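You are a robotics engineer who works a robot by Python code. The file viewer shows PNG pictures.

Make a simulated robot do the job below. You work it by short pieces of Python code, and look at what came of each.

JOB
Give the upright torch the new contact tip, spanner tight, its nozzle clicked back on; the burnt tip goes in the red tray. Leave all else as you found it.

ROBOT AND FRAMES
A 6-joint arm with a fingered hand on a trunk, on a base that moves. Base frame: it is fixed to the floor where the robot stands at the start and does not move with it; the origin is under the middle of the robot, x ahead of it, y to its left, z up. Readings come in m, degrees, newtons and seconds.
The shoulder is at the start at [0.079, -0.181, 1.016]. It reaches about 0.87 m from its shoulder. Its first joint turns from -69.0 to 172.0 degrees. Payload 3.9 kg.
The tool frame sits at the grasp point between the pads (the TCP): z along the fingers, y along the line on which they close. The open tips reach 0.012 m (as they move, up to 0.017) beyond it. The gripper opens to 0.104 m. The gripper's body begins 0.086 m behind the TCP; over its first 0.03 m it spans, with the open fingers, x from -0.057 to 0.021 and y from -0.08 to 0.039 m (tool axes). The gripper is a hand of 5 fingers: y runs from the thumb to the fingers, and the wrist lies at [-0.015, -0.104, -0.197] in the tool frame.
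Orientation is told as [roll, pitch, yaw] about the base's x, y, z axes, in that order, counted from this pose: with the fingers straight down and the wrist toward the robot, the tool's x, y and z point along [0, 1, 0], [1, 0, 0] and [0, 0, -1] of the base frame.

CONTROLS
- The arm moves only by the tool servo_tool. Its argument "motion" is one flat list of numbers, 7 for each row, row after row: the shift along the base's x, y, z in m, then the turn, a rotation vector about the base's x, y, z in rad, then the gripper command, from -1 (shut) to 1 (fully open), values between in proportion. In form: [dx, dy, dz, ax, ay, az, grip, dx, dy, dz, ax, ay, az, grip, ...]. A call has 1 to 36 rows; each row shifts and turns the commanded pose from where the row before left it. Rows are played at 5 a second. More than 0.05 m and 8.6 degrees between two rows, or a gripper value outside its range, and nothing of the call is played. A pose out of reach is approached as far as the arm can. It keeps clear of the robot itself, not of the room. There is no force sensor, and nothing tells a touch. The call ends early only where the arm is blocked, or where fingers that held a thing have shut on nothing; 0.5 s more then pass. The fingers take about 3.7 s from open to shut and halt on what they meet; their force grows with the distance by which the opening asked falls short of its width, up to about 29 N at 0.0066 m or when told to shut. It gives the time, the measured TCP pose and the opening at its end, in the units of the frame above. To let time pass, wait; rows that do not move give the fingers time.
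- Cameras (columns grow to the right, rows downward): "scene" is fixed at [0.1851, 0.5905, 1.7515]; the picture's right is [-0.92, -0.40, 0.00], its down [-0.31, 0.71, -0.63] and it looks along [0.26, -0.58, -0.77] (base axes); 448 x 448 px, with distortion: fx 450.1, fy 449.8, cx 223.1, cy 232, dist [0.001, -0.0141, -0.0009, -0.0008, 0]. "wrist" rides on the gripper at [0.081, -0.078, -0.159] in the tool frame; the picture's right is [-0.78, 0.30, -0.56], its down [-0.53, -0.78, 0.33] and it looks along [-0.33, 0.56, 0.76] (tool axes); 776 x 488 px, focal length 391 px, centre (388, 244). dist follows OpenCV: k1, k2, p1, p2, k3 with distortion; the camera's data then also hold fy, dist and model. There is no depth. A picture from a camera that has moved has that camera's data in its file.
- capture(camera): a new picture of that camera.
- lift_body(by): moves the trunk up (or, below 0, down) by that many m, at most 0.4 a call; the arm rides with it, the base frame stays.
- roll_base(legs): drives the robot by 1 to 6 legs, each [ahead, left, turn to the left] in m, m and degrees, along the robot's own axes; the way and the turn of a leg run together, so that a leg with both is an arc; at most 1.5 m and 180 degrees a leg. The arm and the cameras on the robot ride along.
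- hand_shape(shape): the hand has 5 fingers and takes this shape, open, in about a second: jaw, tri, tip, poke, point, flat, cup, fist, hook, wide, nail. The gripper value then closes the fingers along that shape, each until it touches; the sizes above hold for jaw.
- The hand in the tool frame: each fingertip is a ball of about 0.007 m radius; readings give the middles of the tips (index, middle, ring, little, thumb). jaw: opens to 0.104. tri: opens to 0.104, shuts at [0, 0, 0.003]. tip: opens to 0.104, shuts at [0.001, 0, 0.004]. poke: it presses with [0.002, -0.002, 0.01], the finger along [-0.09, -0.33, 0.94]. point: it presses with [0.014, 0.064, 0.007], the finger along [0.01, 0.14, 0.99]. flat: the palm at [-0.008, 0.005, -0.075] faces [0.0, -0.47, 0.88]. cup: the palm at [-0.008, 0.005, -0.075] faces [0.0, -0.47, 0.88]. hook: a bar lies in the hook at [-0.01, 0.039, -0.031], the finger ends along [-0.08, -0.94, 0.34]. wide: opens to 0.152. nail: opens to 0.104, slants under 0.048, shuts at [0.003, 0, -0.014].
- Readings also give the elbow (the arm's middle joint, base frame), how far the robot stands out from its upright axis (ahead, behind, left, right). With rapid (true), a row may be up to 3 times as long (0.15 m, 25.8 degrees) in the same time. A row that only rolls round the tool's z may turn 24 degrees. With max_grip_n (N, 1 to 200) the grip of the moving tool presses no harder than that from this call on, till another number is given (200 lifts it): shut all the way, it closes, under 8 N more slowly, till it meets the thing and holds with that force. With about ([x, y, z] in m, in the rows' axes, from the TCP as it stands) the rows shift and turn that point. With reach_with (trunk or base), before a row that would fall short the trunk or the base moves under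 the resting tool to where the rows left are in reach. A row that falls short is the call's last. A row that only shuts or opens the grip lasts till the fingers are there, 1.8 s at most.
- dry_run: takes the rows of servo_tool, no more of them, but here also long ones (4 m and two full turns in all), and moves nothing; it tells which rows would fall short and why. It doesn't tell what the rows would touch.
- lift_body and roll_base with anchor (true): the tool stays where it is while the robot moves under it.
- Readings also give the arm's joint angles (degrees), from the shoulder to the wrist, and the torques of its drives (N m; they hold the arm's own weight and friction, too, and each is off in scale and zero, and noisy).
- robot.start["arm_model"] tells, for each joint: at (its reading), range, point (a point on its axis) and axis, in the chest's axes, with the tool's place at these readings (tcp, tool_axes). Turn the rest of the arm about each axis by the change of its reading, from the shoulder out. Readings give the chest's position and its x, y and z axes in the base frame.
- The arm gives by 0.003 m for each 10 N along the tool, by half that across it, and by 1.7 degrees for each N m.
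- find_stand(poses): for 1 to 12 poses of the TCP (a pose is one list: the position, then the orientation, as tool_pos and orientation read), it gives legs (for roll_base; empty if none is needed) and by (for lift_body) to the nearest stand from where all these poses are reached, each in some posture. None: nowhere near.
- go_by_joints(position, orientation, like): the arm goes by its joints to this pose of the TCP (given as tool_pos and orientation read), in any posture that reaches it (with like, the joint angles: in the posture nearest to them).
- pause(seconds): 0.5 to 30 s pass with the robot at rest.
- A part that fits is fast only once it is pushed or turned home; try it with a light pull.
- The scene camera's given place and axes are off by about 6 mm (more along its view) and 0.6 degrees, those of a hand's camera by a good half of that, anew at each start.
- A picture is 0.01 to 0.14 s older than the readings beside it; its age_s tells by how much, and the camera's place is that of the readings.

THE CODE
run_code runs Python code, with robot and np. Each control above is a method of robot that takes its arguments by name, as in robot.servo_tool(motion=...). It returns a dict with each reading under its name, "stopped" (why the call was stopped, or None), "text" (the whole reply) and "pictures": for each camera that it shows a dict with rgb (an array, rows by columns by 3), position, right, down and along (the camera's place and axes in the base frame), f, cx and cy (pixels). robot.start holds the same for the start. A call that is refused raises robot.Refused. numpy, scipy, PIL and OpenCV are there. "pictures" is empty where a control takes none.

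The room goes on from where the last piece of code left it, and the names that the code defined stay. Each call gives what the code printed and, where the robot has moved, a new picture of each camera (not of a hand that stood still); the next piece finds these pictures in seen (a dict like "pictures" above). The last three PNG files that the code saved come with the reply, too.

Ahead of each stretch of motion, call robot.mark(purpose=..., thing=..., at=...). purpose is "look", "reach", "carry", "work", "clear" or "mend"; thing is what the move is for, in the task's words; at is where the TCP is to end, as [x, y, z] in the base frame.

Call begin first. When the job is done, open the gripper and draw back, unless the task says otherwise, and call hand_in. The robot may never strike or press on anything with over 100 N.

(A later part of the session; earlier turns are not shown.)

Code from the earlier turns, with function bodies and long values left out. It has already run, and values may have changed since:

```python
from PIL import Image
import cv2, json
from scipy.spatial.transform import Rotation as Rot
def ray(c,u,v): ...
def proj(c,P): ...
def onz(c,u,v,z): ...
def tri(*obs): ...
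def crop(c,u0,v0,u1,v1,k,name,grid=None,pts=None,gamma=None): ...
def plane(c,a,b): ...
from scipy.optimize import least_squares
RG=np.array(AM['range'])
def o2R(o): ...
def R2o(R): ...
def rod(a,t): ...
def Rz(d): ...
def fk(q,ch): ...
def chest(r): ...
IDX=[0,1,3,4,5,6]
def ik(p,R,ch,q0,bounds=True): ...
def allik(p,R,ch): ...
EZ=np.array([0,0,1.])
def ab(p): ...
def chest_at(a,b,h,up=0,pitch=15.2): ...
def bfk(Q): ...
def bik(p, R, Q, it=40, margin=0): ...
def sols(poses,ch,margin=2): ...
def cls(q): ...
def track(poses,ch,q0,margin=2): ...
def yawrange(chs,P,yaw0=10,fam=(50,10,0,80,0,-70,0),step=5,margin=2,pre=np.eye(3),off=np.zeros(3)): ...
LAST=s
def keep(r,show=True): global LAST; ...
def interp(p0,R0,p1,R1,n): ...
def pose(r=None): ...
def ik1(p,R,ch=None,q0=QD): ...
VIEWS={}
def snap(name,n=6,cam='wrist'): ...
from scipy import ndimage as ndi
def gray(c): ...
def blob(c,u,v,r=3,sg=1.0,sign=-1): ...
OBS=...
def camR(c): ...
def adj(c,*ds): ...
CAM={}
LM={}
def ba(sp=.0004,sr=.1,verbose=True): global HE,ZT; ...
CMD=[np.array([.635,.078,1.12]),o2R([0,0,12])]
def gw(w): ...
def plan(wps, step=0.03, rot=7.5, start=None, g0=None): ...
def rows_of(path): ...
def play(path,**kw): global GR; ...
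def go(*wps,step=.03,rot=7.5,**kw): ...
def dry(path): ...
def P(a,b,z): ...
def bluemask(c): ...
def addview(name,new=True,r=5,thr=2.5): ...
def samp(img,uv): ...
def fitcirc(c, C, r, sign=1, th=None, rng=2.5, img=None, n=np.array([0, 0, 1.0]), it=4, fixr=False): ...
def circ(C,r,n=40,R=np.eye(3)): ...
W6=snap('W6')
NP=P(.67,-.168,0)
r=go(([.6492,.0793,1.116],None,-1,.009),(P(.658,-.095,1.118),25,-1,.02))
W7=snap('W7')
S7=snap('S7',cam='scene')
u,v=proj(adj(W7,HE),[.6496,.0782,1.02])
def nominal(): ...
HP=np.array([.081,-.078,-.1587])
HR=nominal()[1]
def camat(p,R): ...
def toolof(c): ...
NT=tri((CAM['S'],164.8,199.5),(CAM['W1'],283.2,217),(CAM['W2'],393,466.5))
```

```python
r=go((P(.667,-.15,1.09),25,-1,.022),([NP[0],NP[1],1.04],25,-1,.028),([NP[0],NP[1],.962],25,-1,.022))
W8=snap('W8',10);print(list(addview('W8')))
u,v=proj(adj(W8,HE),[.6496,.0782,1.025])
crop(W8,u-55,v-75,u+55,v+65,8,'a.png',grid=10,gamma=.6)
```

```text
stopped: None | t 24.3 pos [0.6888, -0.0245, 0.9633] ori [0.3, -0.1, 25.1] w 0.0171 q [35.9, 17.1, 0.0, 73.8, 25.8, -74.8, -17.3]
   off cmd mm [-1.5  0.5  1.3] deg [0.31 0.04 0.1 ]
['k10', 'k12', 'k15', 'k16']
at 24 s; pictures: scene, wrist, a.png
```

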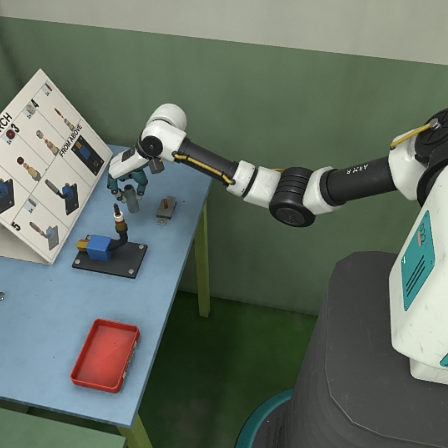

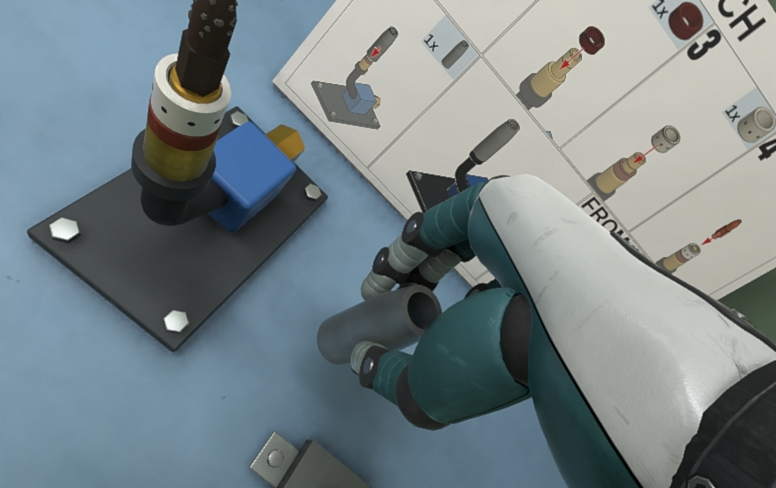

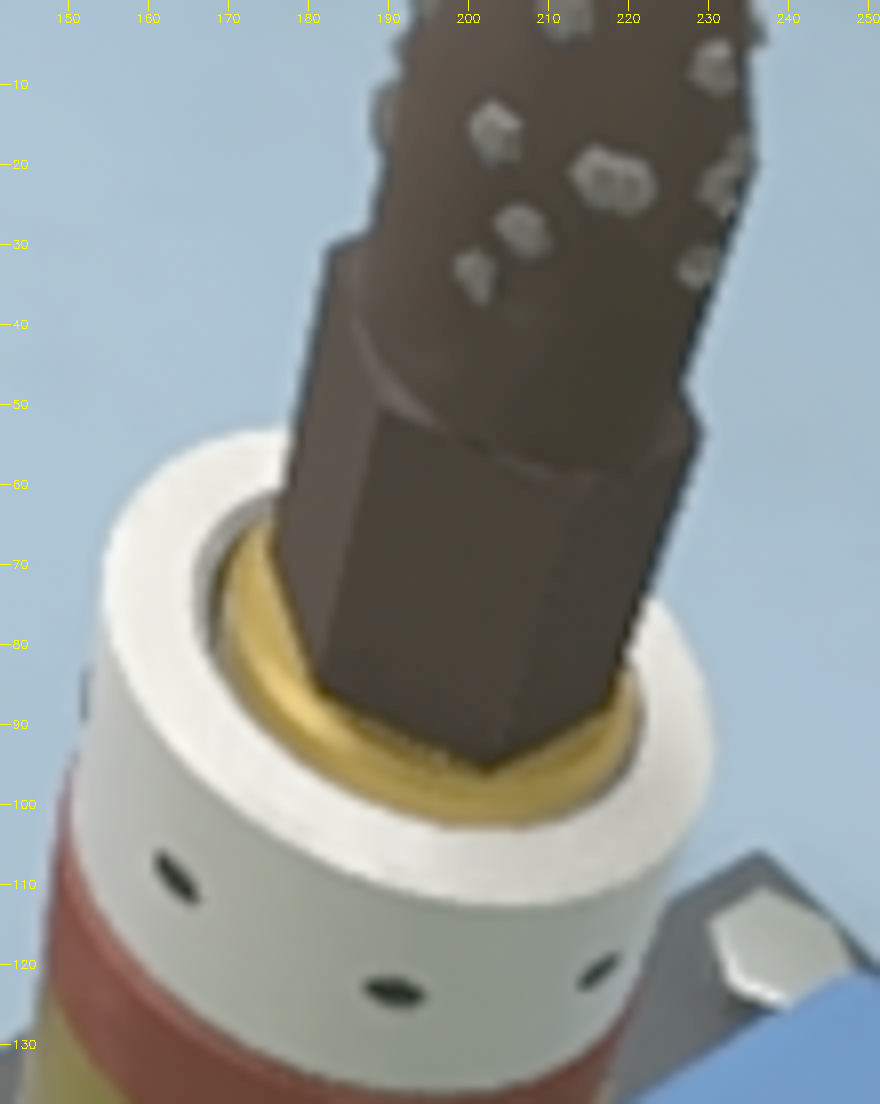

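```python
def boltc(c,uv,r):
    g=gray(c);u,v=int(uv[0]),int(uv[1]);r=int(r)
    w=g[v-r:v+r+1,u-r:u+r+1]
    bg=np.percentile(w,15)
    lab,n=ndi.label(w>bg+22);l=lab[r,r]
    if l==0: return None
    m=ndi.binary_fill_holes(lab==l)
    if m[0].any() or m[-1].any() or m[:,0].any() or m[:,-1].any(): return None
    y,x=ndi.center_of_mass(m);return (u-r+x,v-r+y)
def addbolts(n,ks):
    cc=adj(VIEWS[n],HE)
    for k in ks:
        uv=proj(cc,LM[k]);d=(LM[k]-cc['position'])@cc['along']
        try: b=boltc(VIEWS[n],uv,.0125*391/d+2)
        except Exception: b=None
        if b: OBS[n][k]=b
        else: print(n,k,'no')
for n,ks in dict(W2='1234',W3='123',W4='123',W5='123',W6='123',W7='1234',W8='124').items(): addbolts(n,['b'+k for k in ks])
for n,th in [('W7',np.arange(0,360,6)),('W8',np.arange(0,360,6))]: pass
OBS['W7'].update(h1=(236,322.4),h2=(240.8,333));OBS['W8'].update(h1=(163.6,109.3),h2=(190.7,123.5))
ba()
c8=CAM['W8'];c7=CAM['W7']
print(tri((c8,181.2,85.8),(c7,250.6,324.2)),tri((c8,202.3,95.5),(c7,257,326.4)),tri((c8,176,67.5),(c7,248.2,317.5)))
def hexpts(C,ang,r=.005/np.cos(np.pi/6)):
    t=np.radians(ang+60*np.arange(6));return np.array(C)+r*np.stack([np.cos(t),np.sin(t),0*t],1)
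def f(x):
    a=hexpts([x[0],x[1],x[2]],x[4],x[5]);b=hexpts([x[0],x[1],x[3]],x[4],x[5])
    return np.r_[(proj(c8,a[:3])-[[176,67.5],[181.2,85.8],[202.3,95.5]]).ravel(),(proj(c8,b[:4])-[[182.5,30.5],[189,49.8],[212,59.3],[229.3,52.7]]).ravel(),(proj(c7,a[:3])-[[248.2,317.5],[250.6,324.2],[257,326.4]]).ravel()]
o=least_squares(f,[.65,.078,1.025,1.035,150,.0058],x_scale=[.001]*4+[5,.001]);print(o.x,o.fun.round(1))
```

```text
W3 b3 no
W4 b3 no
W5 b3 no
W6 b3 no
W8 b4 no
cost 87.7 n 180 HE mm [ 1.8416 -1.5454  1.9924] deg [0.0022 0.2634 0.3675] sd [1.8437 1.4754 2.4134] zt 0.8512 0.003
W3 13 [ 0.19 -0.25 -0.17] [-0.03  0.06 -0.11] med 0.08 []
W4 13 [ 0.3  -0.21 -0.13] [ 0.27  0.06 -0.1 ] med 0.07 []
W5 13 [-0.39  0.42 -0.49] [-0.05 -0.12  0.07] med 0.08 []
W6 12 [ 0.06 -0.36  0.22] [-0.03  0.02  0.07] med 0.06 []
W7 18 [0.23 0.62 0.69] [-0.08 -0.02 -0.  ] med 0.11 [('h2', 8.7)]
W8 8 [-0.45 -0.15 -0.17] [0.07 0.1  0.02] med 0.04 []
b1 [0.6252 0.1119 0.8657] [1.3 1.2 3.1]
b2 [0.6402 0.0373 0.866 ] [1.4 1.2 3.1]
b3 [0.7584 0.139  0.8662] [1.6 1.3 3.4]
top [0.6498 0.078  1.0586] [1.2 1.2 3. ]
cn [ 0.6062 -0.349   0.8496] [2.3 1.5 3.3]
bd [ 1.0464 -0.2139  1.1183] [2.2 1.9 3.2]
b4 [0.774  0.0644 0.8657] [1.8 1.3 3.6]
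h1 [0.646  0.0837 1.0028] [1.3 1.2 3. ]
h2 [0.6464 0.0729 1.0103] [1.3 1.2 3.1]
(array([0.6456, 0.0776, 1.0224]), [0.0008, 0.0008]) (array([0.6488, 0.0738, 1.0219]), [0.0002, 0.0002]) (array([0.6465, 0.0819, 1.0242]), [0.0007, 0.0007])
[  0.65     0.0787   1.0228   1.0366 131.3757   0.0055] [-0.4  0.5  0.2 -0.7  0.1 -1.   1.  -0.1  1.  -0.8  1.1  1.  -0.8  0.5 -2.8 -0.3 -2.5  1.2 -0.3  0.6]
at 24 s; pictures: none, as the robot has not moved
```

```python
for n in ['W7','W8']:
    OBS[n].pop('h1');OBS[n].pop('h2')
LM.pop('h1');LM.pop('h2')
OBS['W7']['h1']=(240.8,333);OBS['W8']['h1']=(163.6,109.3)
ba();c8=CAM['W8'];c7=CAM['W7']
def f(x):
    a=hexpts([x[0],x[1],x[2]],x[4],x[5]);b=hexpts([x[0],x[1],x[3]],x[4],x[5])
    return np.r_[(proj(c8,a[:3])-[[176,67.5],[181.2,85.8],[202.3,95.5]]).ravel(),(proj(c8,b[:4])-[[182.5,30.5],[189,49.8],[212,59.3],[229.3,52.7]]).ravel(),(x[:2]-LM['top'][:2])/.0003]
o=least_squares(f,[.65,.078,1.025,1.035,150,.0058],x_scale=[.001]*4+[5,.001]);print(o.x,o.fun.round(1));x=o.x
pts=np.r_[hexpts(x[:3],x[4],x[5]),hexpts([x[0],x[1],x[3]],x[4],x[5]),circ([x[0],x[1],x[2]-.001],.011),circ([x[0],x[1],1.0555],.003,16)]
crop(c8,145,0,255,140,8,'a.png',grid=10,gamma=.6,pts=proj(c8,pts))
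crop(c7,225,295,285,345,16,'b.png',grid=10,gamma=.6,pts=proj(c7,pts))
```

```text
cost 38.8 n 179 HE mm [ 1.6891 -1.5747  2.0093] deg [-0.0531  0.2163  0.4238] sd [1.8432 1.4746 2.4092] zt 0.851 0.003
W3 13 [ 0.18 -0.29 -0.19] [-0.02  0.07 -0.1 ] med 0.08 []
W4 13 [ 0.27 -0.19 -0.19] [ 0.27  0.07 -0.1 ] med 0.07 []
W5 13 [-0.43  0.43 -0.55] [-0.05 -0.1   0.07] med 0.08 []
W6 12 [ 0.06 -0.37  0.18] [-0.03  0.03  0.07] med 0.05 []
W7 17 [-0.16  0.8   0.56] [-0.06  0.04 -0.  ] med 0.1 []
W8 7 [ 0.04 -0.18  0.05] [ 0.02 -0.02  0.05] med 0.03 []
b1 [0.6248 0.112  0.8655] [1.3 1.2 3.1]
b2 [0.6397 0.0374 0.8657] [1.4 1.2 3.1]
b3 [0.7579 0.139  0.866 ] [1.6 1.3 3.4]
top [0.6496 0.0781 1.0584] [1.2 1.2 3. ]
cn [ 0.6052 -0.3487  0.8495] [2.2 1.5 3.3]
bd [ 1.0458 -0.2142  1.1177] [2.2 1.9 3.2]
b4 [0.7735 0.0644 0.8654] [1.8 1.3 3.6]
h1 [0.64   0.0766 1.0151] [1.3 1.2 3. ]
[  0.6496   0.0781   1.0234   1.0373 131.2674   0.0055] [-0.9  0.7 -0.2 -0.4  0.  -0.6  0.4 -0.4  0.4 -0.9  0.9  1.1 -0.8  0.5 -0.   0. ]
at 24 s; pictures: a.png, b.png
```

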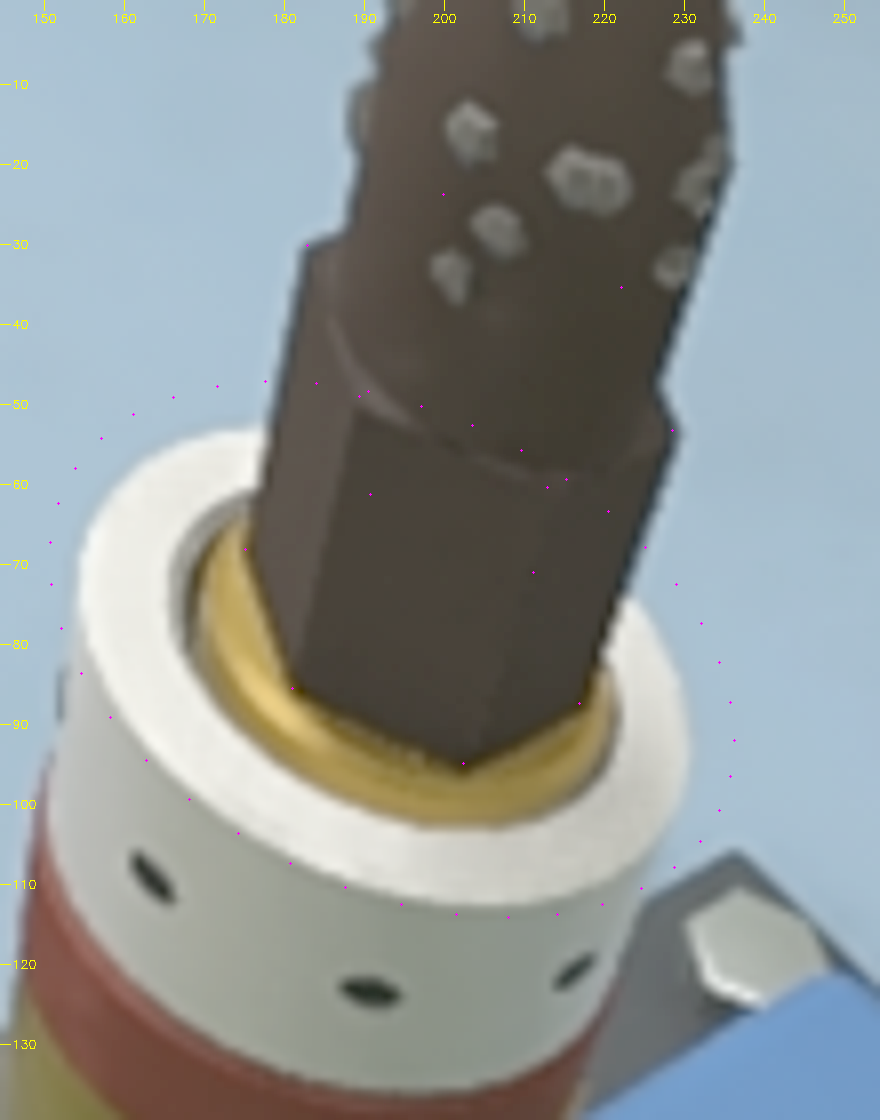

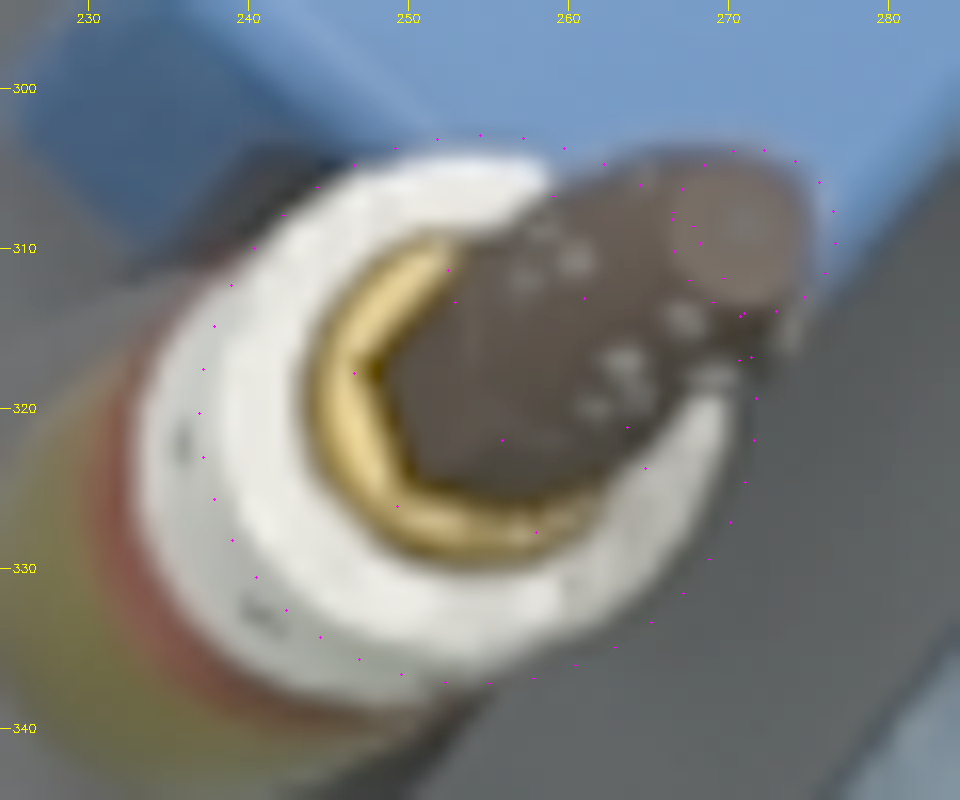

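```python
print(LAST['joint torques'])
r=go(([NP[0],NP[1],.906],25,-1,.015),([NP[0],NP[1],.8962],25,-1,.0033))
print(r['joint torques'],r['fingertips'])
W9=snap('W9');print(list(addview('W9')));addbolts('W9',['b1','b2','b4']);ba(verbose=False)
p_,R_=toolof(CAM['W9']);print(p_,R2o(R_))
for n in ['W8','W9']:
    p_,R_=toolof(CAM[n]);C,r_,sd=fitcirc(CAM[n],p_+[0,0,.0315],.008);print(n,C,r_,R_.T@(C-p_),proj(CAM[n],C))
pts=np.r_[circ(C,.011),circ([C[0],C[1],ZT],.014)]
crop(W9,290,260,470,400,6,'a.png',grid=10,gamma=.8,pts=proj(CAM['W9'],pts))
```

```text
[17.14, 5.26, -0.02, 7.42, -0.65, 0.73, 0.05]
stopped: None | t 26.0 pos [0.6901, -0.0246, 0.8969] ori [0.3, -0.1, 25.1] w 0.0171 q [34.6, 15.6, 0.0, 64.1, 26.1, -64.6, -21.6]
   off cmd mm [-0.2  0.4  0.7] deg [0.31 0.04 0.1 ]
[16.72, 4.52, -0.12, 6.67, -0.54, 0.66, 0.0] [[0.0083, 0.0152, 0.0041], [-0.0103, 0.017, 0.0034], [-0.0248, -0.0043, -0.0665], [-0.037, -0.0065, -0.07], [0.0002, -0.0168, 0.0036]]
['k12', 'k15', 'k17']
W9 b4 no
[ 0.6898 -0.0251  0.8967] [ 0.365  -0.1098 24.2462]
W8 [ 0.6901 -0.0259  0.9934] 0.007868820888980084 [-0.0022 -0.0008 -0.0315] [422.0302 309.8801]
W9 [ 0.6901 -0.0276  0.9282] 0.007826977011711811 [-0.0022 -0.0008 -0.0315] [422.0192 309.8335]
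at 26 s; pictures: scene, wrist, a.png
```

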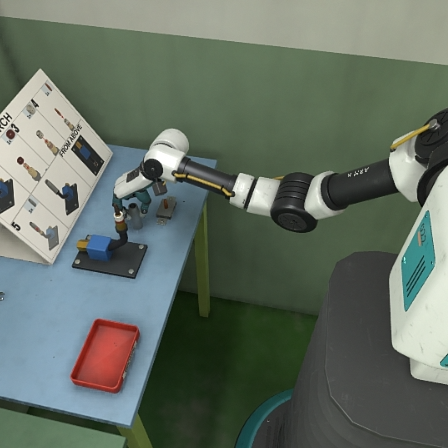

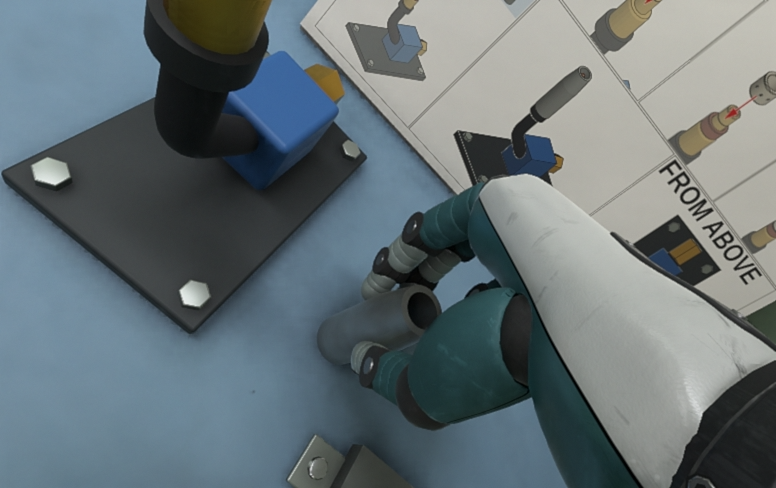

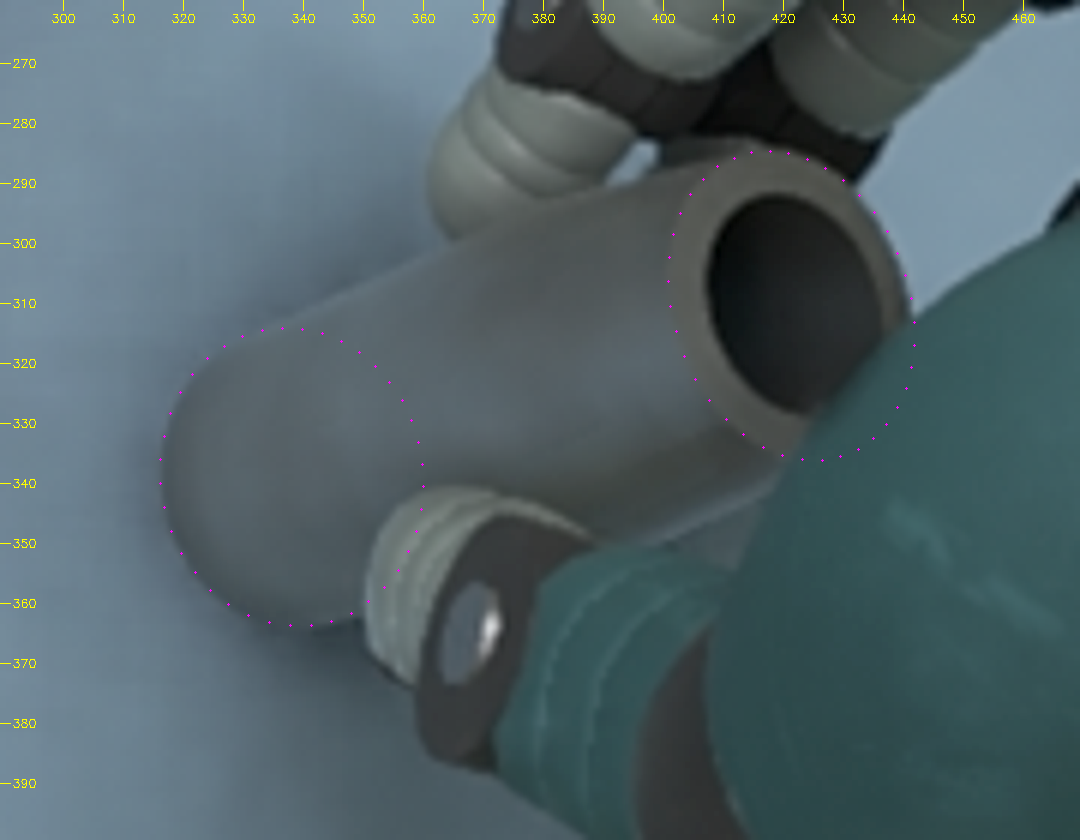

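```python
print(OBS['W8'],OBS['W9'],{k:v for k,v in OBS['W7'].items() if k in('k15','k16','k12')})
ba()
# nozzle length from W3/W4 foot outline
for n in ['W2','W3','W4']:
    c=CAM[n];az=np.degrees(np.arctan2(*(c['position']-LM['top'])[1::-1]))
    for L in [.076,.078,.080]:
        C,r_,sd=fitcirc(c,LM['top']-[0,0,L],.014,sign=-1,th=az+np.arange(-60,61,5),fixr=True);print(n,L,(C-LM['top'])[:2]*1e3,sd)
d=np.abs(W9['flt']-W8['flt']*W9['flt'][290:360,330:440].mean()/W8['flt'][290:360,330:440].mean())
crop(W9,0,0,400,488,3,'a.png',grid=20,pts=proj(CAM['W9'],np.array([LM[k] for k in OBS['W9']])))
```

```text
{'k10': (np.float64(8.183612513753404), np.float64(277.0507674400003)), 'k12': (np.float64(223.46170852920807), np.float64(397.0509867557068)), 'k15': (np.float64(366.2906601660995), np.float64(100.25722271708938)), 'k16': (np.float64(17.264727662039128), np.float64(280.88270046459894)), 'b1': (np.float64(63.65234375), np.float64(228.228515625)), 'b2': (np.float64(175.5105386416862), np.float64(320.5456674473068)), 'h1': (163.6, 109.3)} {'k12': (np.float64(253.0786810297812), np.float64(391.2976192803768)), 'k15': (np.float64(397.0141394228628), np.float64(51.01030381110348)), 'k17': (np.float64(408.9756058624442), np.float64(45.22467557377652)), 'b1': (np.float64(50.017921146953405), np.float64(170.82437275985663)), 'b2': (np.float64(194.07585139318886), np.float64(293.249226006192))} {'k12': (np.float64(252.00772214753667), np.float64(438.21665548643114))}
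cost 100.7 n 187 HE mm [ 1.7457 -1.4702  1.9437] deg [-0.0496  0.2445  0.4169] sd [1.8368 1.4705 2.4021] zt 0.8511 0.003
W4 13 [ 0.29 -0.2  -0.16] [ 0.28  0.07 -0.12] med 0.1 []
W5 13 [-0.41  0.43 -0.52] [-0.04 -0.11  0.05] med 0.08 []
W6 12 [ 0.07 -0.37  0.2 ] [-0.02  0.03  0.06] med 0.06 []
W7 17 [-0.19  0.81  0.54] [-0.04  0.04 -0.02] med 0.1 []
W8 7 [ 0.2  -0.04  0.4 ] [ 0.15 -0.1  -0.08] med 0.47 [('b1', 1.0)]
W9 5 [-0.2  -0.14 -0.38] [-0.29  0.13  0.63] med 0.39 [('b1', 4.7), ('b2', 1.2)]
b1 [0.6252 0.1119 0.865 ] [1.3 1.2 3. ]
b2 [0.6401 0.0371 0.8654] [1.3 1.2 3.1]
b3 [0.7581 0.1389 0.866 ] [1.5 1.3 3.4]
top [0.6497 0.078  1.0584] [1.2 1.2 3. ]
cn [ 0.6055 -0.349   0.8495] [2.2 1.5 3.3]
bd [ 1.046  -0.2143  1.118 ] [2.2 1.9 3.2]
b4 [0.7736 0.0643 0.8655] [1.7 1.3 3.6]
h1 [0.64   0.0764 1.0149] [1.2 1.2 3. ]
W2 0.076 [0.0769 0.2644] 8.731917349329827e-05
W2 0.078 [ 0.6896 -0.1046] 9.876144393405343e-05
W2 0.08 [ 1.3021 -0.4724] 0.00011118323857731983
W3 0.076 [ 0.0012 -0.0132] 5.107004945492518e-05
W3 0.078 [ 0.7455 -0.0603] 6.118904119655925e-05
W3 0.08 [ 1.4911 -0.1124] 7.63713751833508e-05
W4 0.076 [0.0915 0.0434] 5.2737939262698075e-05
W4 0.078 [ 0.9418 -0.3184] 6.468894426583614e-05
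W4 0.08 [ 1.7904 -0.6788] 8.178242317294551e-05
at 26 s; pictures: a.png
```

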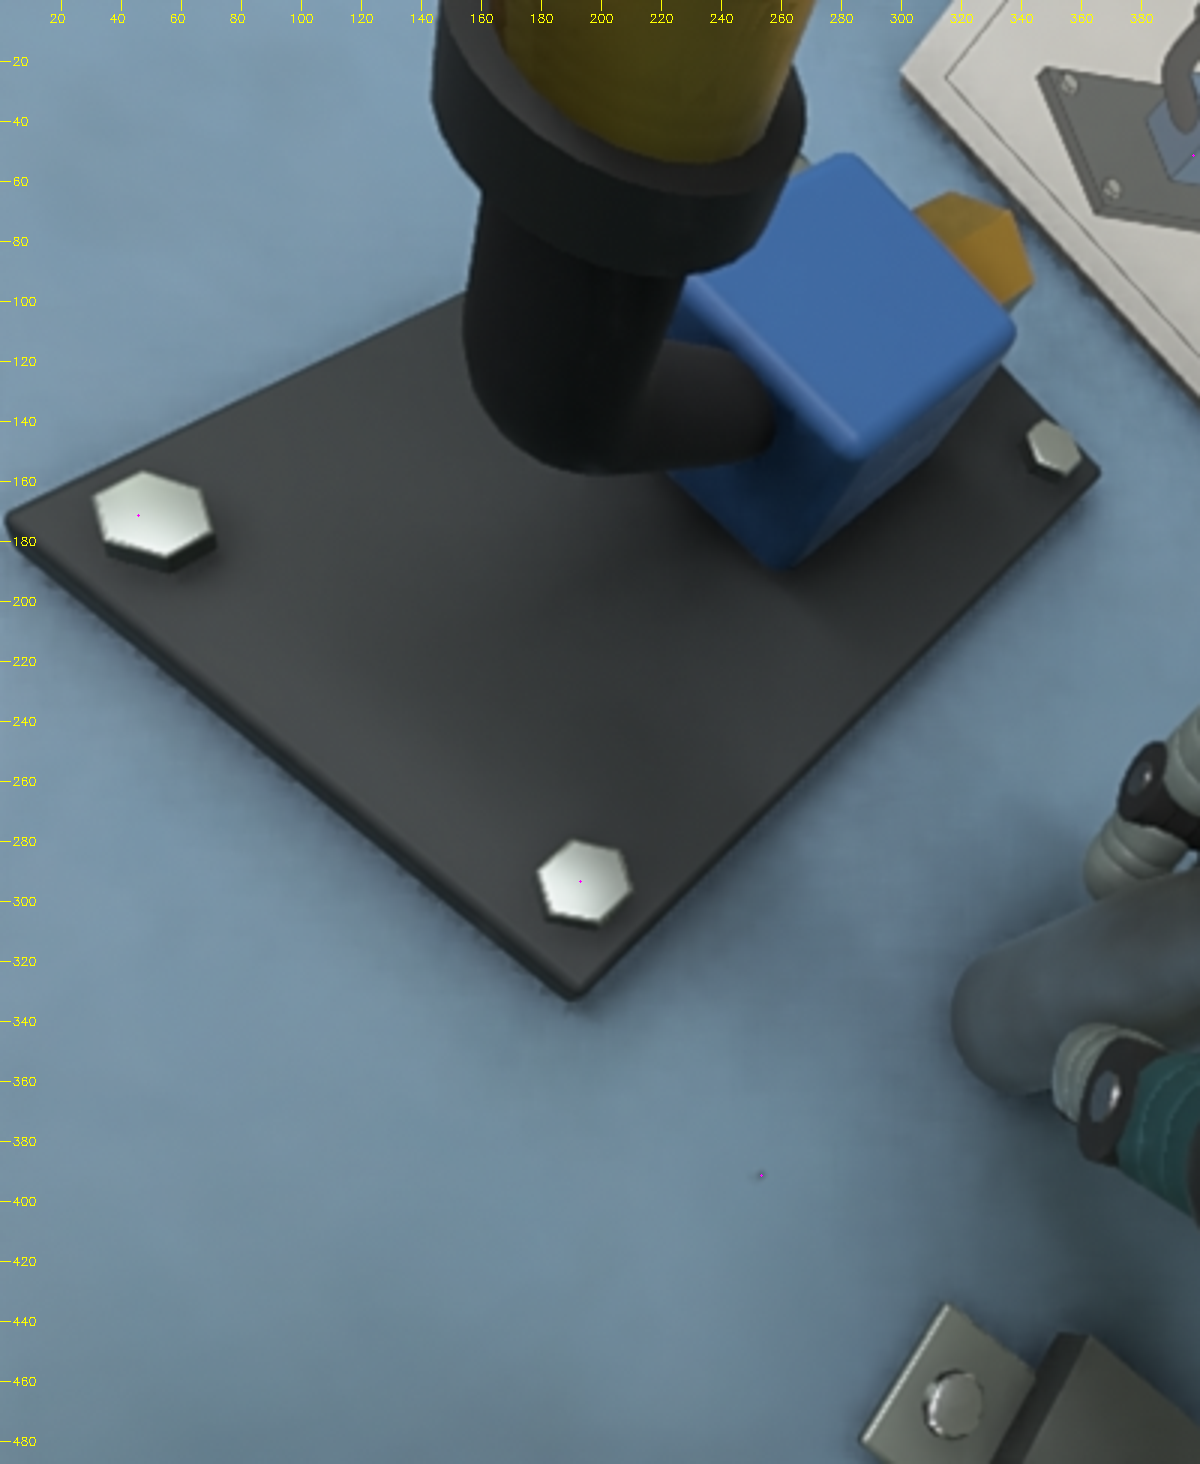

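```python
for n in ['W8','W9']:
    for k in ['k15','k17']: OBS[n].pop(k,None);LM.pop(k,None)
OBS['W9']['b4']=(350.7,148.8)
def bluemask(c):
    a=c['rgb'].astype(int)
    m=(a[...,2]>a[...,0]+22)&(a[...,2]>a[...,1]+7)&(a[...,0]>60)&(a[...,2]<a[...,0]+72)
    lab,n=ndi.label(m);sz=np.bincount(lab.ravel());m=m&(sz[lab]>3000)
    m=ndi.binary_closing(m,iterations=3);return ndi.binary_erosion(m,iterations=5)
ba(verbose=False);print(toolof(CAM['W9'])[0],R2o(toolof(CAM['W9'])[1]),ZT)
r=go(([NP[0],NP[1],.8942],25,-1));print(r['joint torques'])
robot.mark(purpose='clear',thing='nozzle',at=[NP[0],NP[1],.96])
r=play([(CMD[0],CMD[1],gw(.045))]+plan([([NP[0],NP[1],.96],25,gw(.045),.017)]))
W10=snap('W10');print(list(addview('W10')));addbolts('W10',['b1','b2']);ba()
C,r_,sd=fitcirc(CAM['W10'],[.6901,-.0276,ZT+.076],.008,rng=4);print(C,r_,sd)
crop(W10,290,260,470,420,6,'a.png',grid=10,gamma=.8,pts=proj(CAM['W10'],np.r_[circ(C,.011),circ([C[0],C[1],ZT],.014)]))
```

```text
[ 0.69   -0.0242  0.8973] [ 0.2737 -0.0392 24.9486] 0.8504982219393608
stopped: None | t 26.3 pos [0.6901, -0.0247, 0.8966] ori [0.2, -0.2, 25.1] w 0.0171 q [34.7, 15.6, 0.0, 63.8, 26.1, -64.3, -21.7]
   off cmd mm [-0.2  0.3  2.4] deg [ 0.27 -0.1   0.1 ]
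[15.15, 4.04, -0.06, 5.22, -0.48, 0.54, -0.08]
stopped: None | t 28.6 pos [0.6894, -0.0259, 0.9598] ori [0.3, 0.0, 25.1] w 0.0461 q [35.7, 17.1, 0.0, 73.4, 25.9, -74.3, -17.5]
   off cmd mm [-0.9 -0.9 -0.2] deg [0.27 0.13 0.1 ]
['k10', 'k12', 'k13', 'k16']
cost 47.9 n 199 HE mm [ 1.774  -1.5303  2.1212] deg [-0.0574  0.2331  0.4224] sd [1.8432 1.4743 2.4166] zt 0.8506 0.003
W5 13 [-0.46  0.46 -0.46] [-0.05 -0.1   0.06] med 0.08 []
W6 12 [ 0.04 -0.36  0.25] [-0.03  0.03  0.06] med 0.05 []
W7 17 [-0.13  0.85  0.61] [-0.06  0.04 -0.01] med 0.09 []
W8 6 [ 0.11 -0.13  0.06] [ 0.01 -0.01  0.04] med 0.11 []
W9 4 [ 0.09 -0.1  -1.38] [ 0.01 -0.07  0.01] med 0.08 []
W10 6 [-0.15 -0.1   0.57] [0.03 0.07 0.04] med 0.12 []
b1 [0.6251 0.1118 0.8649] [1.2 1.2 3. ]
b2 [0.64   0.0371 0.8652] [1.3 1.2 3.1]
b3 [0.7583 0.1388 0.8656] [1.5 1.3 3.4]
top [0.6498 0.0779 1.0582] [1.2 1.2 3. ]
cn [ 0.6055 -0.3492  0.849 ] [2.1 1.5 3.3]
bd [ 1.0462 -0.2145  1.1176] [2.1 1.8 3.2]
b4 [0.7744 0.064  0.864 ] [1.4 1.3 3.2]
h1 [0.6401 0.0764 1.015 ] [1.2 1.2 3. ]
[ 0.6908 -0.0276  0.9266] 0.007991483349626098 3.9398339565057196e-05
at 29 s; pictures: scene, wrist, a.png
```

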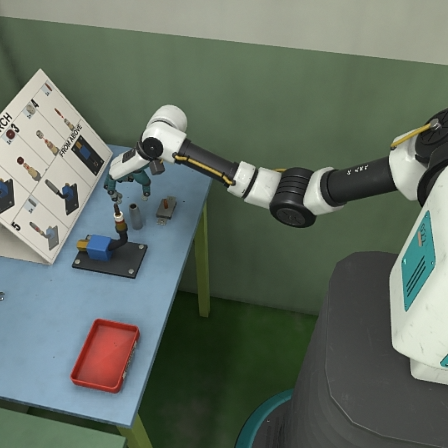

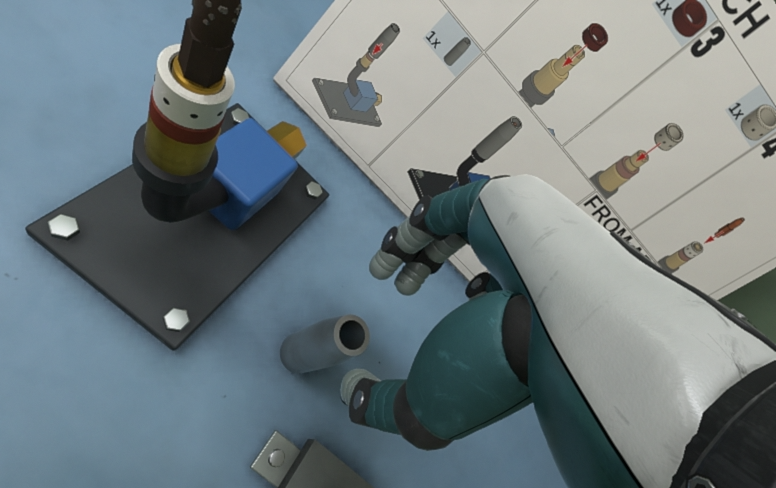

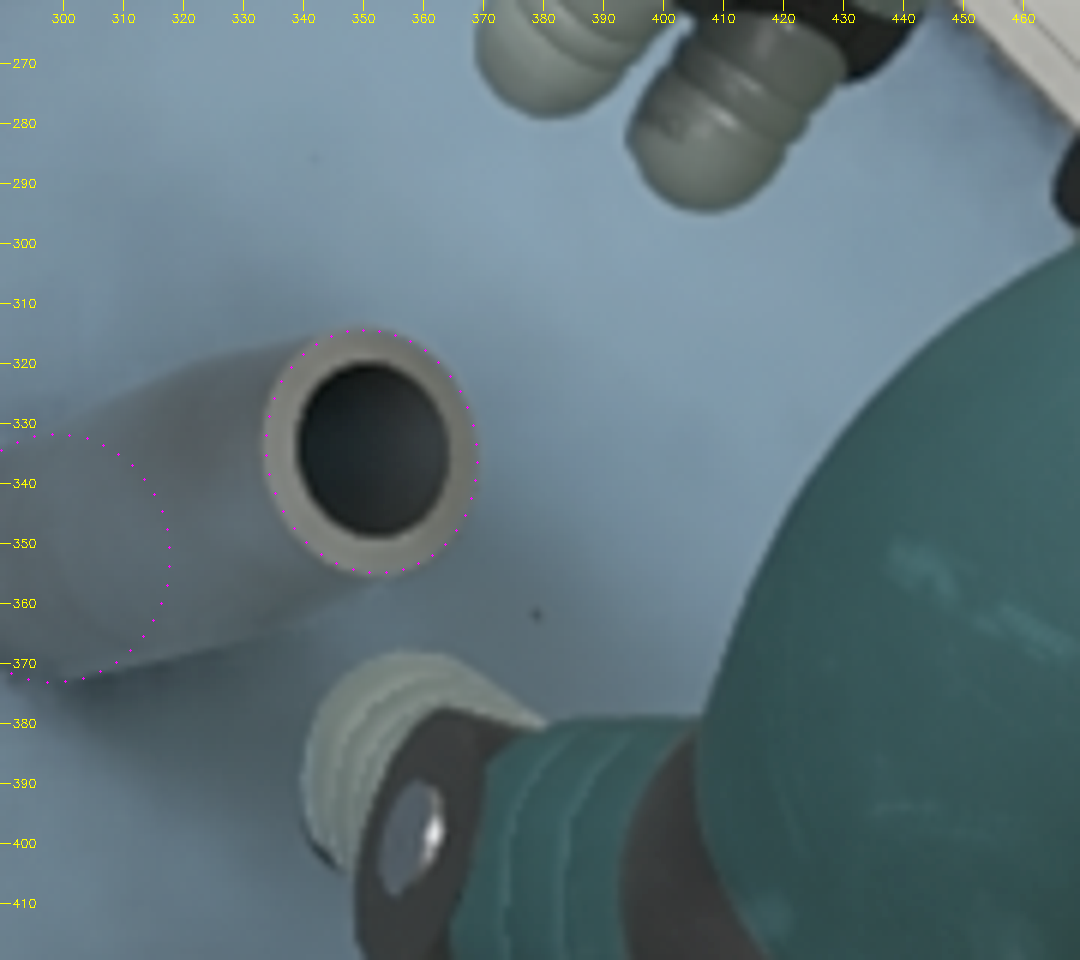

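```python
NOZ=C.copy()
def ortho(c,C,ex,ey,w,h,res=.00015,gamma=.8):
    X,Y=np.meshgrid(np.arange(-w/2,w/2,res),-np.arange(-h/2,h/2,res))
    uv=proj(c,np.array(C)+X[...,None]*ex+Y[...,None]*ey).astype(np.float32)
    a=cv2.remap((c['flt'] if 'flt' in c else c['rgb']).astype(np.float32),uv[...,0],uv[...,1],cv2.INTER_CUBIC)
    return (255*(np.clip(a,0,255)/255)**gamma).astype(np.uint8)
def ticks(a,w,h,res,step=.01):
    for x in np.arange(-int(w/2/step),int(w/2/step)+1):
        u=int((x*step+w/2)/res);cv2.line(a,(u,0),(u,8),(255,255,0),1);cv2.putText(a,'%g'%round(x*step*1e3,1),(u-8,20),0,.35,(255,255,0),1)
        cv2.circle(a,(u,int(h/2/res)),1,(255,0,255),-1)
    for y in np.arange(-int(h/2/step),int(h/2/step)+1):
        v=int((-y*step+h/2)/res);cv2.line(a,(0,v),(8,v),(255,255,0),1);cv2.putText(a,'%g'%round(y*step*1e3,1),(10,v+4),0,.35,(255,255,0),1)
    return a
A=onz(CAM['W2'],231.5,112,ZT+.003);B=onz(CAM['W2'],272.2,55.5,ZT+.005);print(A,B,ab(A),ab(B),np.linalg.norm(B-A),np.degrees(np.arctan2(*(B-A)[1::-1])))
ex=(B-A)*[1,1,0];ex/=np.linalg.norm(ex);ey=np.cross(EZ,ex);M=(A+B)/2;M[2]=ZT+.003
Image.fromarray(np.vstack([ticks(ortho(CAM[n],M,ex,ey,.17,.04),.17,.04,.00015) for n in ['W2','W3','W4','W7']])).save('a.png')
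for y in [-74,106]:
    print(y,robot.find_stand(poses=[[*M[:2],.852,0,0,y],[*M[:2],.90,0,0,y]])['text'])
print('board',ab(LM['bd']),[ab(onz(CAM['W7'],*uv,ZT)) for uv in [(281,208)]],ab(tri((CAM['W7'],474.5,3),(CAM['W3'],611.5,99))[0]), ab(onz(CAM['W2'],336,113,ZT)))
print('table back left',ab(onz(CAM['W3'],391,27,ZT)),'front',ab(LM['cn']),ab(onz(CAM['S'],130.5,425,ZT)))
```

```text
[0.8685 0.2863 0.8536] [0.9906 0.3198 0.8556] [0.9091 0.0995 0.8536] [1.0354 0.1068 0.8556] 0.1265711021091216 15.347308452762181
-74 legs: [[0.225, -0.075, 0.0], [0.0, 0.0, 60.0]]
by: -0.2
106 legs: [[0.3, -0.225, 0.0], [0.0, 0.0, 30.0]]
by: -0.3
board [ 0.9787 -0.4274  1.1176] [array([ 0.8339, -0.0088,  0.8506])] [ 0.986  -0.008   1.1155] [ 1.0275 -0.0094  0.8506]
table back left [1.1237 0.305  0.8506] front [ 0.5196 -0.4674  0.849 ] [0.5247 0.3124 0.8506]
at 29 s; pictures: scene, wrist, a.png
```

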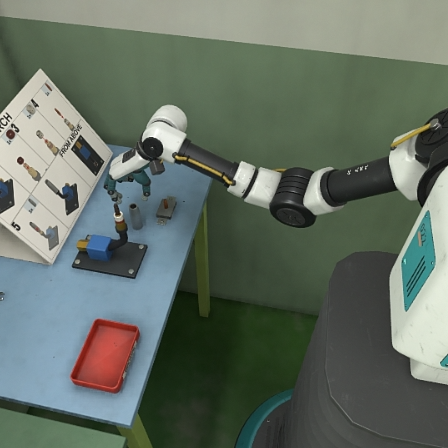

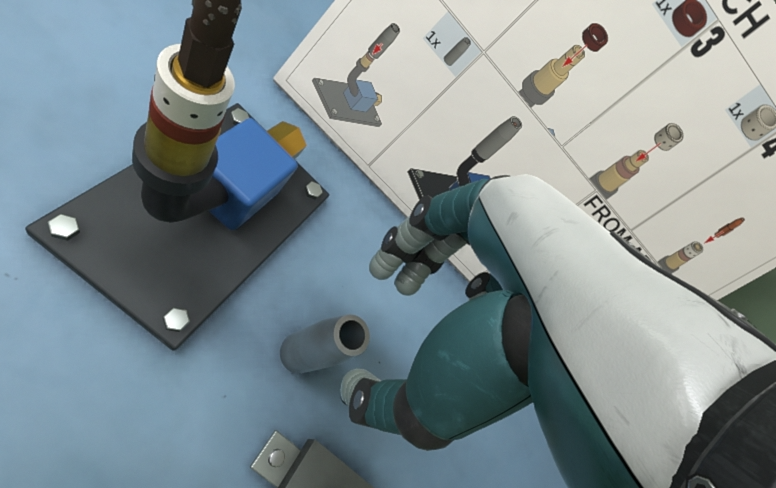

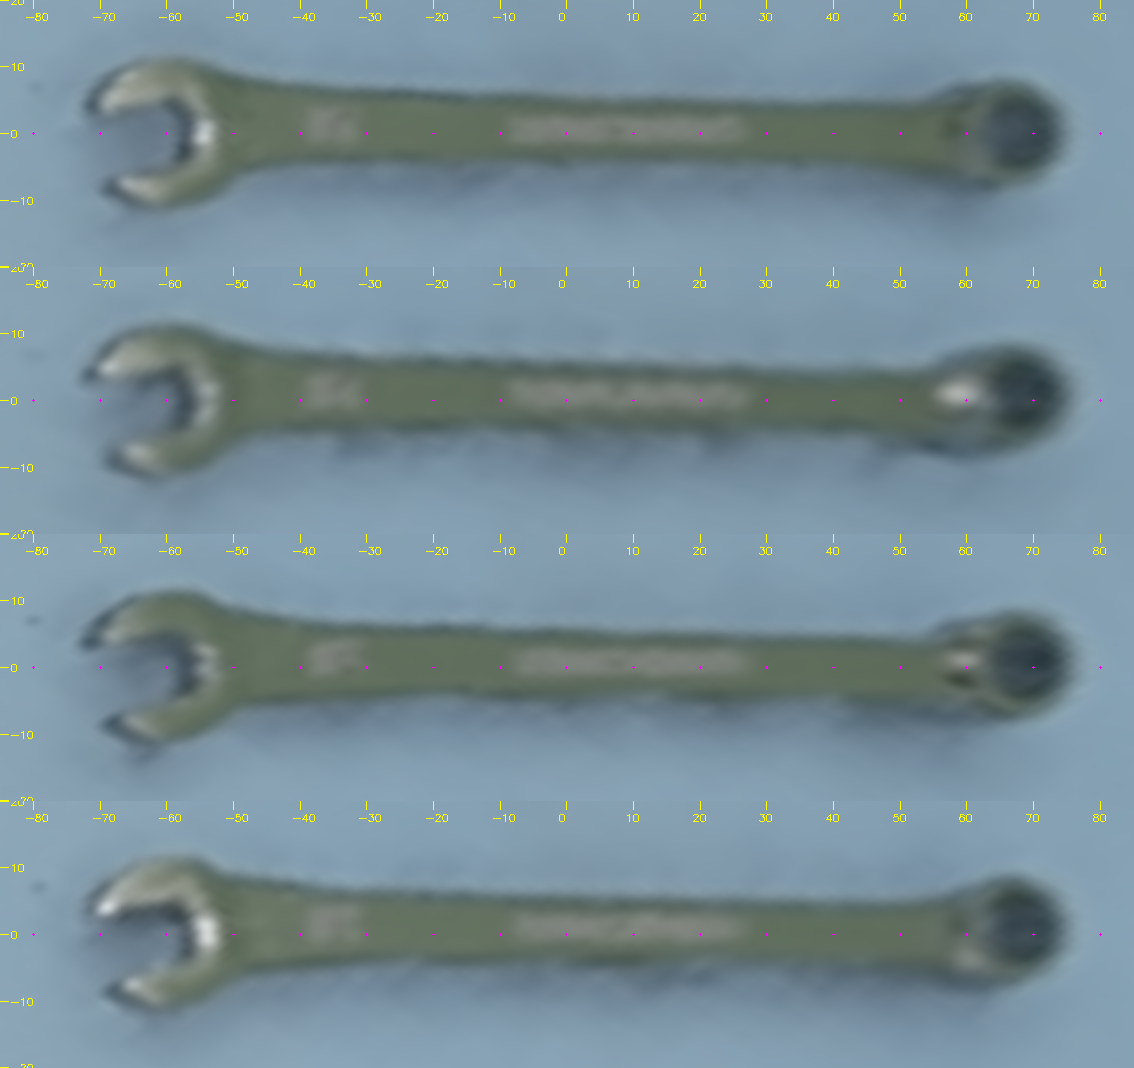

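```python
def chest2(a,b,h,lift,pitch):
    Rp=rod([0,1,0],np.radians(pitch))
    return P(a,b,0)+Rz(h)@(np.array([-.028,-.001,1.335+lift-.278])+Rp@[0,0,.278]),Rz(h)@Rp
print(ab(np.r_[LAST['robot x, y, heading'][:2],0]),chest2(.057,.165,12.2,0,0)[0],chest(LAST)[0],chest2(.057,.165,12.2,-.3,15.2)[0])
G=P(.955,.103,.845);RGs=o2R([0,0,-74.7])
for lift,pitch in [(-.3,15.2),(-.25,9),(-.2,3)]:
  for h in [12,27,42,57]:
    for b in [.1,.17]:
        out=[]
        for a in [.17,.2,.23]:
            ch=chest2(a,b,h,lift,pitch)
            q,e=ik1(G,RGs,ch,[80,10,0,40,-40,-80,60])
            out.append('%s el %s'%(q[IDX].round(0),ab(fk(q,ch)[2][3]).round(2)) if e<.003 else 'x %.3f'%e)
        print(lift,h,b,' | '.join(out))
# grey trunk size and table leg
print(ab(onz(CAM['W1'],56,250,0)),ab(onz(CAM['W0'],35,37,0)),ab(onz(CAM['W1'],14,231,0)))
```

```text
[0.0571 0.1652 0.    ] [-0.0057  0.1664  1.335 ] [-0.0053  0.1666  1.3349] [0.0655 0.1818 1.0253]
-0.3 12 0.1 x 0.710 | x 0.408 | x 0.394
-0.3 12 0.17 x 0.265 | x 0.174 | x 0.494
-0.3 27 0.1 x 0.225 | x 0.143 | [  96.  -14.   18.  -38. -111.  105.] el [0.65 0.11 0.99]
-0.3 27 0.17 x 0.162 | [  99.   -7.   11.  -37. -105.  102.] el [0.64 0.14 1.01] | x 0.045
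-0.3 42 0.1 x 0.224 | x 0.079 | x 0.240
-0.3 42 0.17 [  90.   12.   30.  -35. -111.   94.] el [0.64 0.16 0.96] | x 0.130 | x 0.273
-0.3 57 0.1 x 0.128 | x 0.315 | x 0.475
-0.3 57 0.17 x 0.171 | x 0.358 | x 0.531
-0.25 12 0.1 x 0.472 | x 0.443 | x 0.750
-0.25 12 0.17 x 0.321 | x 0.233 | x 0.172
-0.25 27 0.1 x 0.756 | x 0.227 | x 0.159
-0.25 27 0.17 x 0.233 | x 0.084 | [  88.   -7.    9.  -36. -100.  106.] el [0.63 0.14 1.04]
-0.25 42 0.1 x 0.122 | x 0.029 | [  76.    3.   35.  -35. -114.  102.] el [0.65 0.11 0.97]
-0.25 42 0.17 x 0.083 | [  77.   10.   31.  -33. -108.   98.] el [0.64 0.15 0.98] | x 0.055
-0.25 57 0.1 [  80.   23.   22.  -29. -106.  104.] el [0.64 0.13 1.01] | x 0.084 | x 0.262
-0.25 57 0.17 [  70.   30.   39.  -23. -111.   97.] el [0.64 0.15 0.97] | x 0.140 | x 0.315
-0.2 12 0.1 x 0.508 | x 0.451 | x 0.632
-0.2 12 0.17 x 0.414 | x 0.412 | x 0.242
-0.2 27 0.1 x 0.354 | x 0.349 | x 0.235
-0.2 27 0.17 x 0.742 | x 0.200 | x 0.130
-0.2 42 0.1 x 0.263 | x 0.140 | x 0.676
-0.2 42 0.17 x 0.157 | x 0.792 | [  68.    9.   27.  -32. -103.  104.] el [0.63 0.14 1.02]
-0.2 57 0.1 x 0.151 | [  72.   20.   18.  -27. -102.  110.] el [0.64 0.12 1.05] | [  59.   20.   42.  -24. -114.  106.] el [0.65 0.11 0.98]
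-0.2 57 0.17 x 0.021 | [  59.   27.   38.  -21. -108.  102.] el [0.64 0.14 1.  ] | x 0.064
[0.5622 0.2521 0.    ] [1.0551 0.2485 0.    ] [0.5575 0.3769 0.    ]
at 29 s; pictures: none, as the robot has not moved
```

```python
import itertools
def search(poses,cands,seeds):
    chs=[chest2(*c) for c in cands];cp=np.array([c[0] for c in chs]);cR=np.array([c[1] for c in chs]);N=len(chs)
    res=[]
    for sd in seeds:
        Q=np.tile(np.array(sd,float),(N,1));ok=np.ones(N,bool);Qs=[]
        for p,R in poses:
            Q,e=bik(np.einsum('nji,nj->ni',cR,p-cp),cR.transpose(0,2,1)@R,Q,it=60,margin=1);ok&=e<2e-3;Qs.append(Q.copy())
        Qs=np.array(Qs)
        for i in np.nonzero(ok)[0]:
            m=np.minimum(Qs[:,i]-RG[:,0],RG[:,1]-Qs[:,i])[:,IDX].min(0);m[2]/=2.5
            res.append((m.min(),cands[i],Qs[0,i],ab(fk(Qs[0,i],chs[i])[2][3])))
    return sorted(res,key=lambda x:-x[0])
LEG=np.array([.562,.252])
cands=[(round(a,3),round(b,3),h,l,pt) for a in np.arange(.1,.216,.015) for b in np.arange(.08,.26,.02) for h in range(12,80,6) for l,pt in [(-.3,15.2),(-.25,9)] if np.linalg.norm(LEG-[a,b])>.345]
for yaw in [-74.7,-66]:
    Rg=o2R([0,0,yaw])
    res=search([(G,Rg),(G+[0,0,.05],Rg)],cands,[[80,10,0,40,-35,-100,100],[80,10,0,40,145,80,-80]])
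    print(yaw,len(res))
    for fam in [-1,1]:
        for x in [x for x in res if x[2][5]*fam>0][:7]: print(round(x[0],1),np.array(x[1]),x[2][IDX].round(0),x[3].round(2))
```

```text
-74.7 268
9.9 [ 0.13  0.24 66.   -0.25  9.  ] [  70.   48.   27.  -16. -101.   93.] [0.63 0.2  1.  ]
9.2 [ 0.13  0.22 66.   -0.25  9.  ] [  72.   46.   25.  -18. -101.   94.] [0.63 0.2  1.  ]
8.7 [ 0.145  0.18  60.    -0.25   9.   ] [  77.   34.   24.  -24. -103.   97.] [0.63 0.17 1.  ]
8.6 [ 0.13  0.24 54.   -0.3  15.2 ] [  87.   35.   29.  -28. -106.   88.] [0.64 0.2  0.96]
8.3 [ 0.115  0.24  66.    -0.3   15.2  ] [  82.   51.   29.  -19. -105.   87.] [0.64 0.21 0.96]
8.2 [ 0.115  0.24  78.    -0.25   9.   ] [ 59.  64.  25.  -1. -98.  94.] [0.63 0.21 1.01]
8.2 [ 0.13  0.2  66.   -0.25  9.  ] [  75.   44.   23.  -20. -100.   96.] [0.63 0.19 1.01]
8.7 [ 0.115  0.24  54.    -0.3   15.2  ] [  94.   44.   29.  150.  105. -104.] [0.63 0.15 1.  ]
8.7 [ 0.13  0.2  60.   -0.25  9.  ] [ 83.  46.  24. 154. 101. -96.] [0.63 0.13 1.04]
8.2 [ 0.1   0.18 72.   -0.3  15.2 ] [  90.   63.   27.  156.  105. -102.] [0.63 0.15 1.01]
7.4 [ 0.1   0.14 78.   -0.3  15.2 ] [  90.   67.   25.  156.  105. -100.] [0.63 0.14 1.01]
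7.3 [ 0.13  0.22 60.   -0.25  9.  ] [ 80.  48.  27. 157. 102. -97.] [0.63 0.14 1.03]
6.8 [ 0.145  0.18  54.    -0.25   9.   ] [ 85.  36.  25. 151. 103. -94.] [0.63 0.12 1.04]
6.6 [ 0.13  0.2  48.   -0.3  15.2 ] [  95.   32.   29.  147.  108. -101.] [0.63 0.13 1.  ]
-66 524
12.4 [ 0.13  0.24 60.   -0.25  9.  ] [ 69.  41.  33. -18. -99.  86.] [0.62 0.19 0.98]
12.2 [ 0.115  0.24  72.    -0.25   9.   ] [  55.   59.   37.   -1. -100.   88.] [0.61 0.18 0.98]
11.9 [ 0.115  0.22  72.    -0.25   9.   ] [  59.   56.   36.   -4. -100.   88.] [0.62 0.18 0.98]
11.8 [ 0.115  0.2   72.    -0.25   9.   ] [  62.   54.   34.   -8. -100.   89.] [0.62 0.17 0.98]
11.7 [ 0.13  0.22 60.   -0.25  9.  ] [ 71.  39.  32. -20. -99.  87.] [0.62 0.18 0.99]
11.5 [ 0.115  0.18  72.    -0.25   9.   ] [  65.   52.   32.  -11. -100.   90.] [0.62 0.17 0.99]
11.4 [ 0.1   0.24 78.   -0.3  15.2 ] [  45.   76.   43.   21. -103.   89.] [0.62 0.17 0.96]
10.1 [ 0.205  0.22  24.    -0.25   9.   ] [  85.    3.   30.  143.  101. -102.] [0.62 0.11 1.03]
10.0 [ 0.19  0.2  30.   -0.25  9.  ] [  86.    9.   28.  145.  101. -100.] [0.62 0.1  1.03]
10.0 [ 0.145  0.18  48.    -0.25   9.   ] [  83.   29.   29.  150.  101. -101.] [0.62 0.11 1.03]
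9.8 [ 0.13  0.18 54.   -0.25  9.  ] [  83.   37.   27.  152.   99. -101.] [0.62 0.11 1.03]
9.8 [ 0.16  0.18 42.   -0.25  9.  ] [  85.   21.   28.  148.  101. -100.] [0.62 0.1  1.03]
9.7 [ 0.115  0.22  48.    -0.3   15.2  ] [  93.   35.   33.  150.  104. -110.] [0.62 0.13 0.99]
9.6 [ 0.1   0.16 60.   -0.3  15.2 ] [  93.   45.   30.  151.  104. -107.] [0.62 0.12 1.  ]
at 29 s; pictures: none, as the robot has not moved
```

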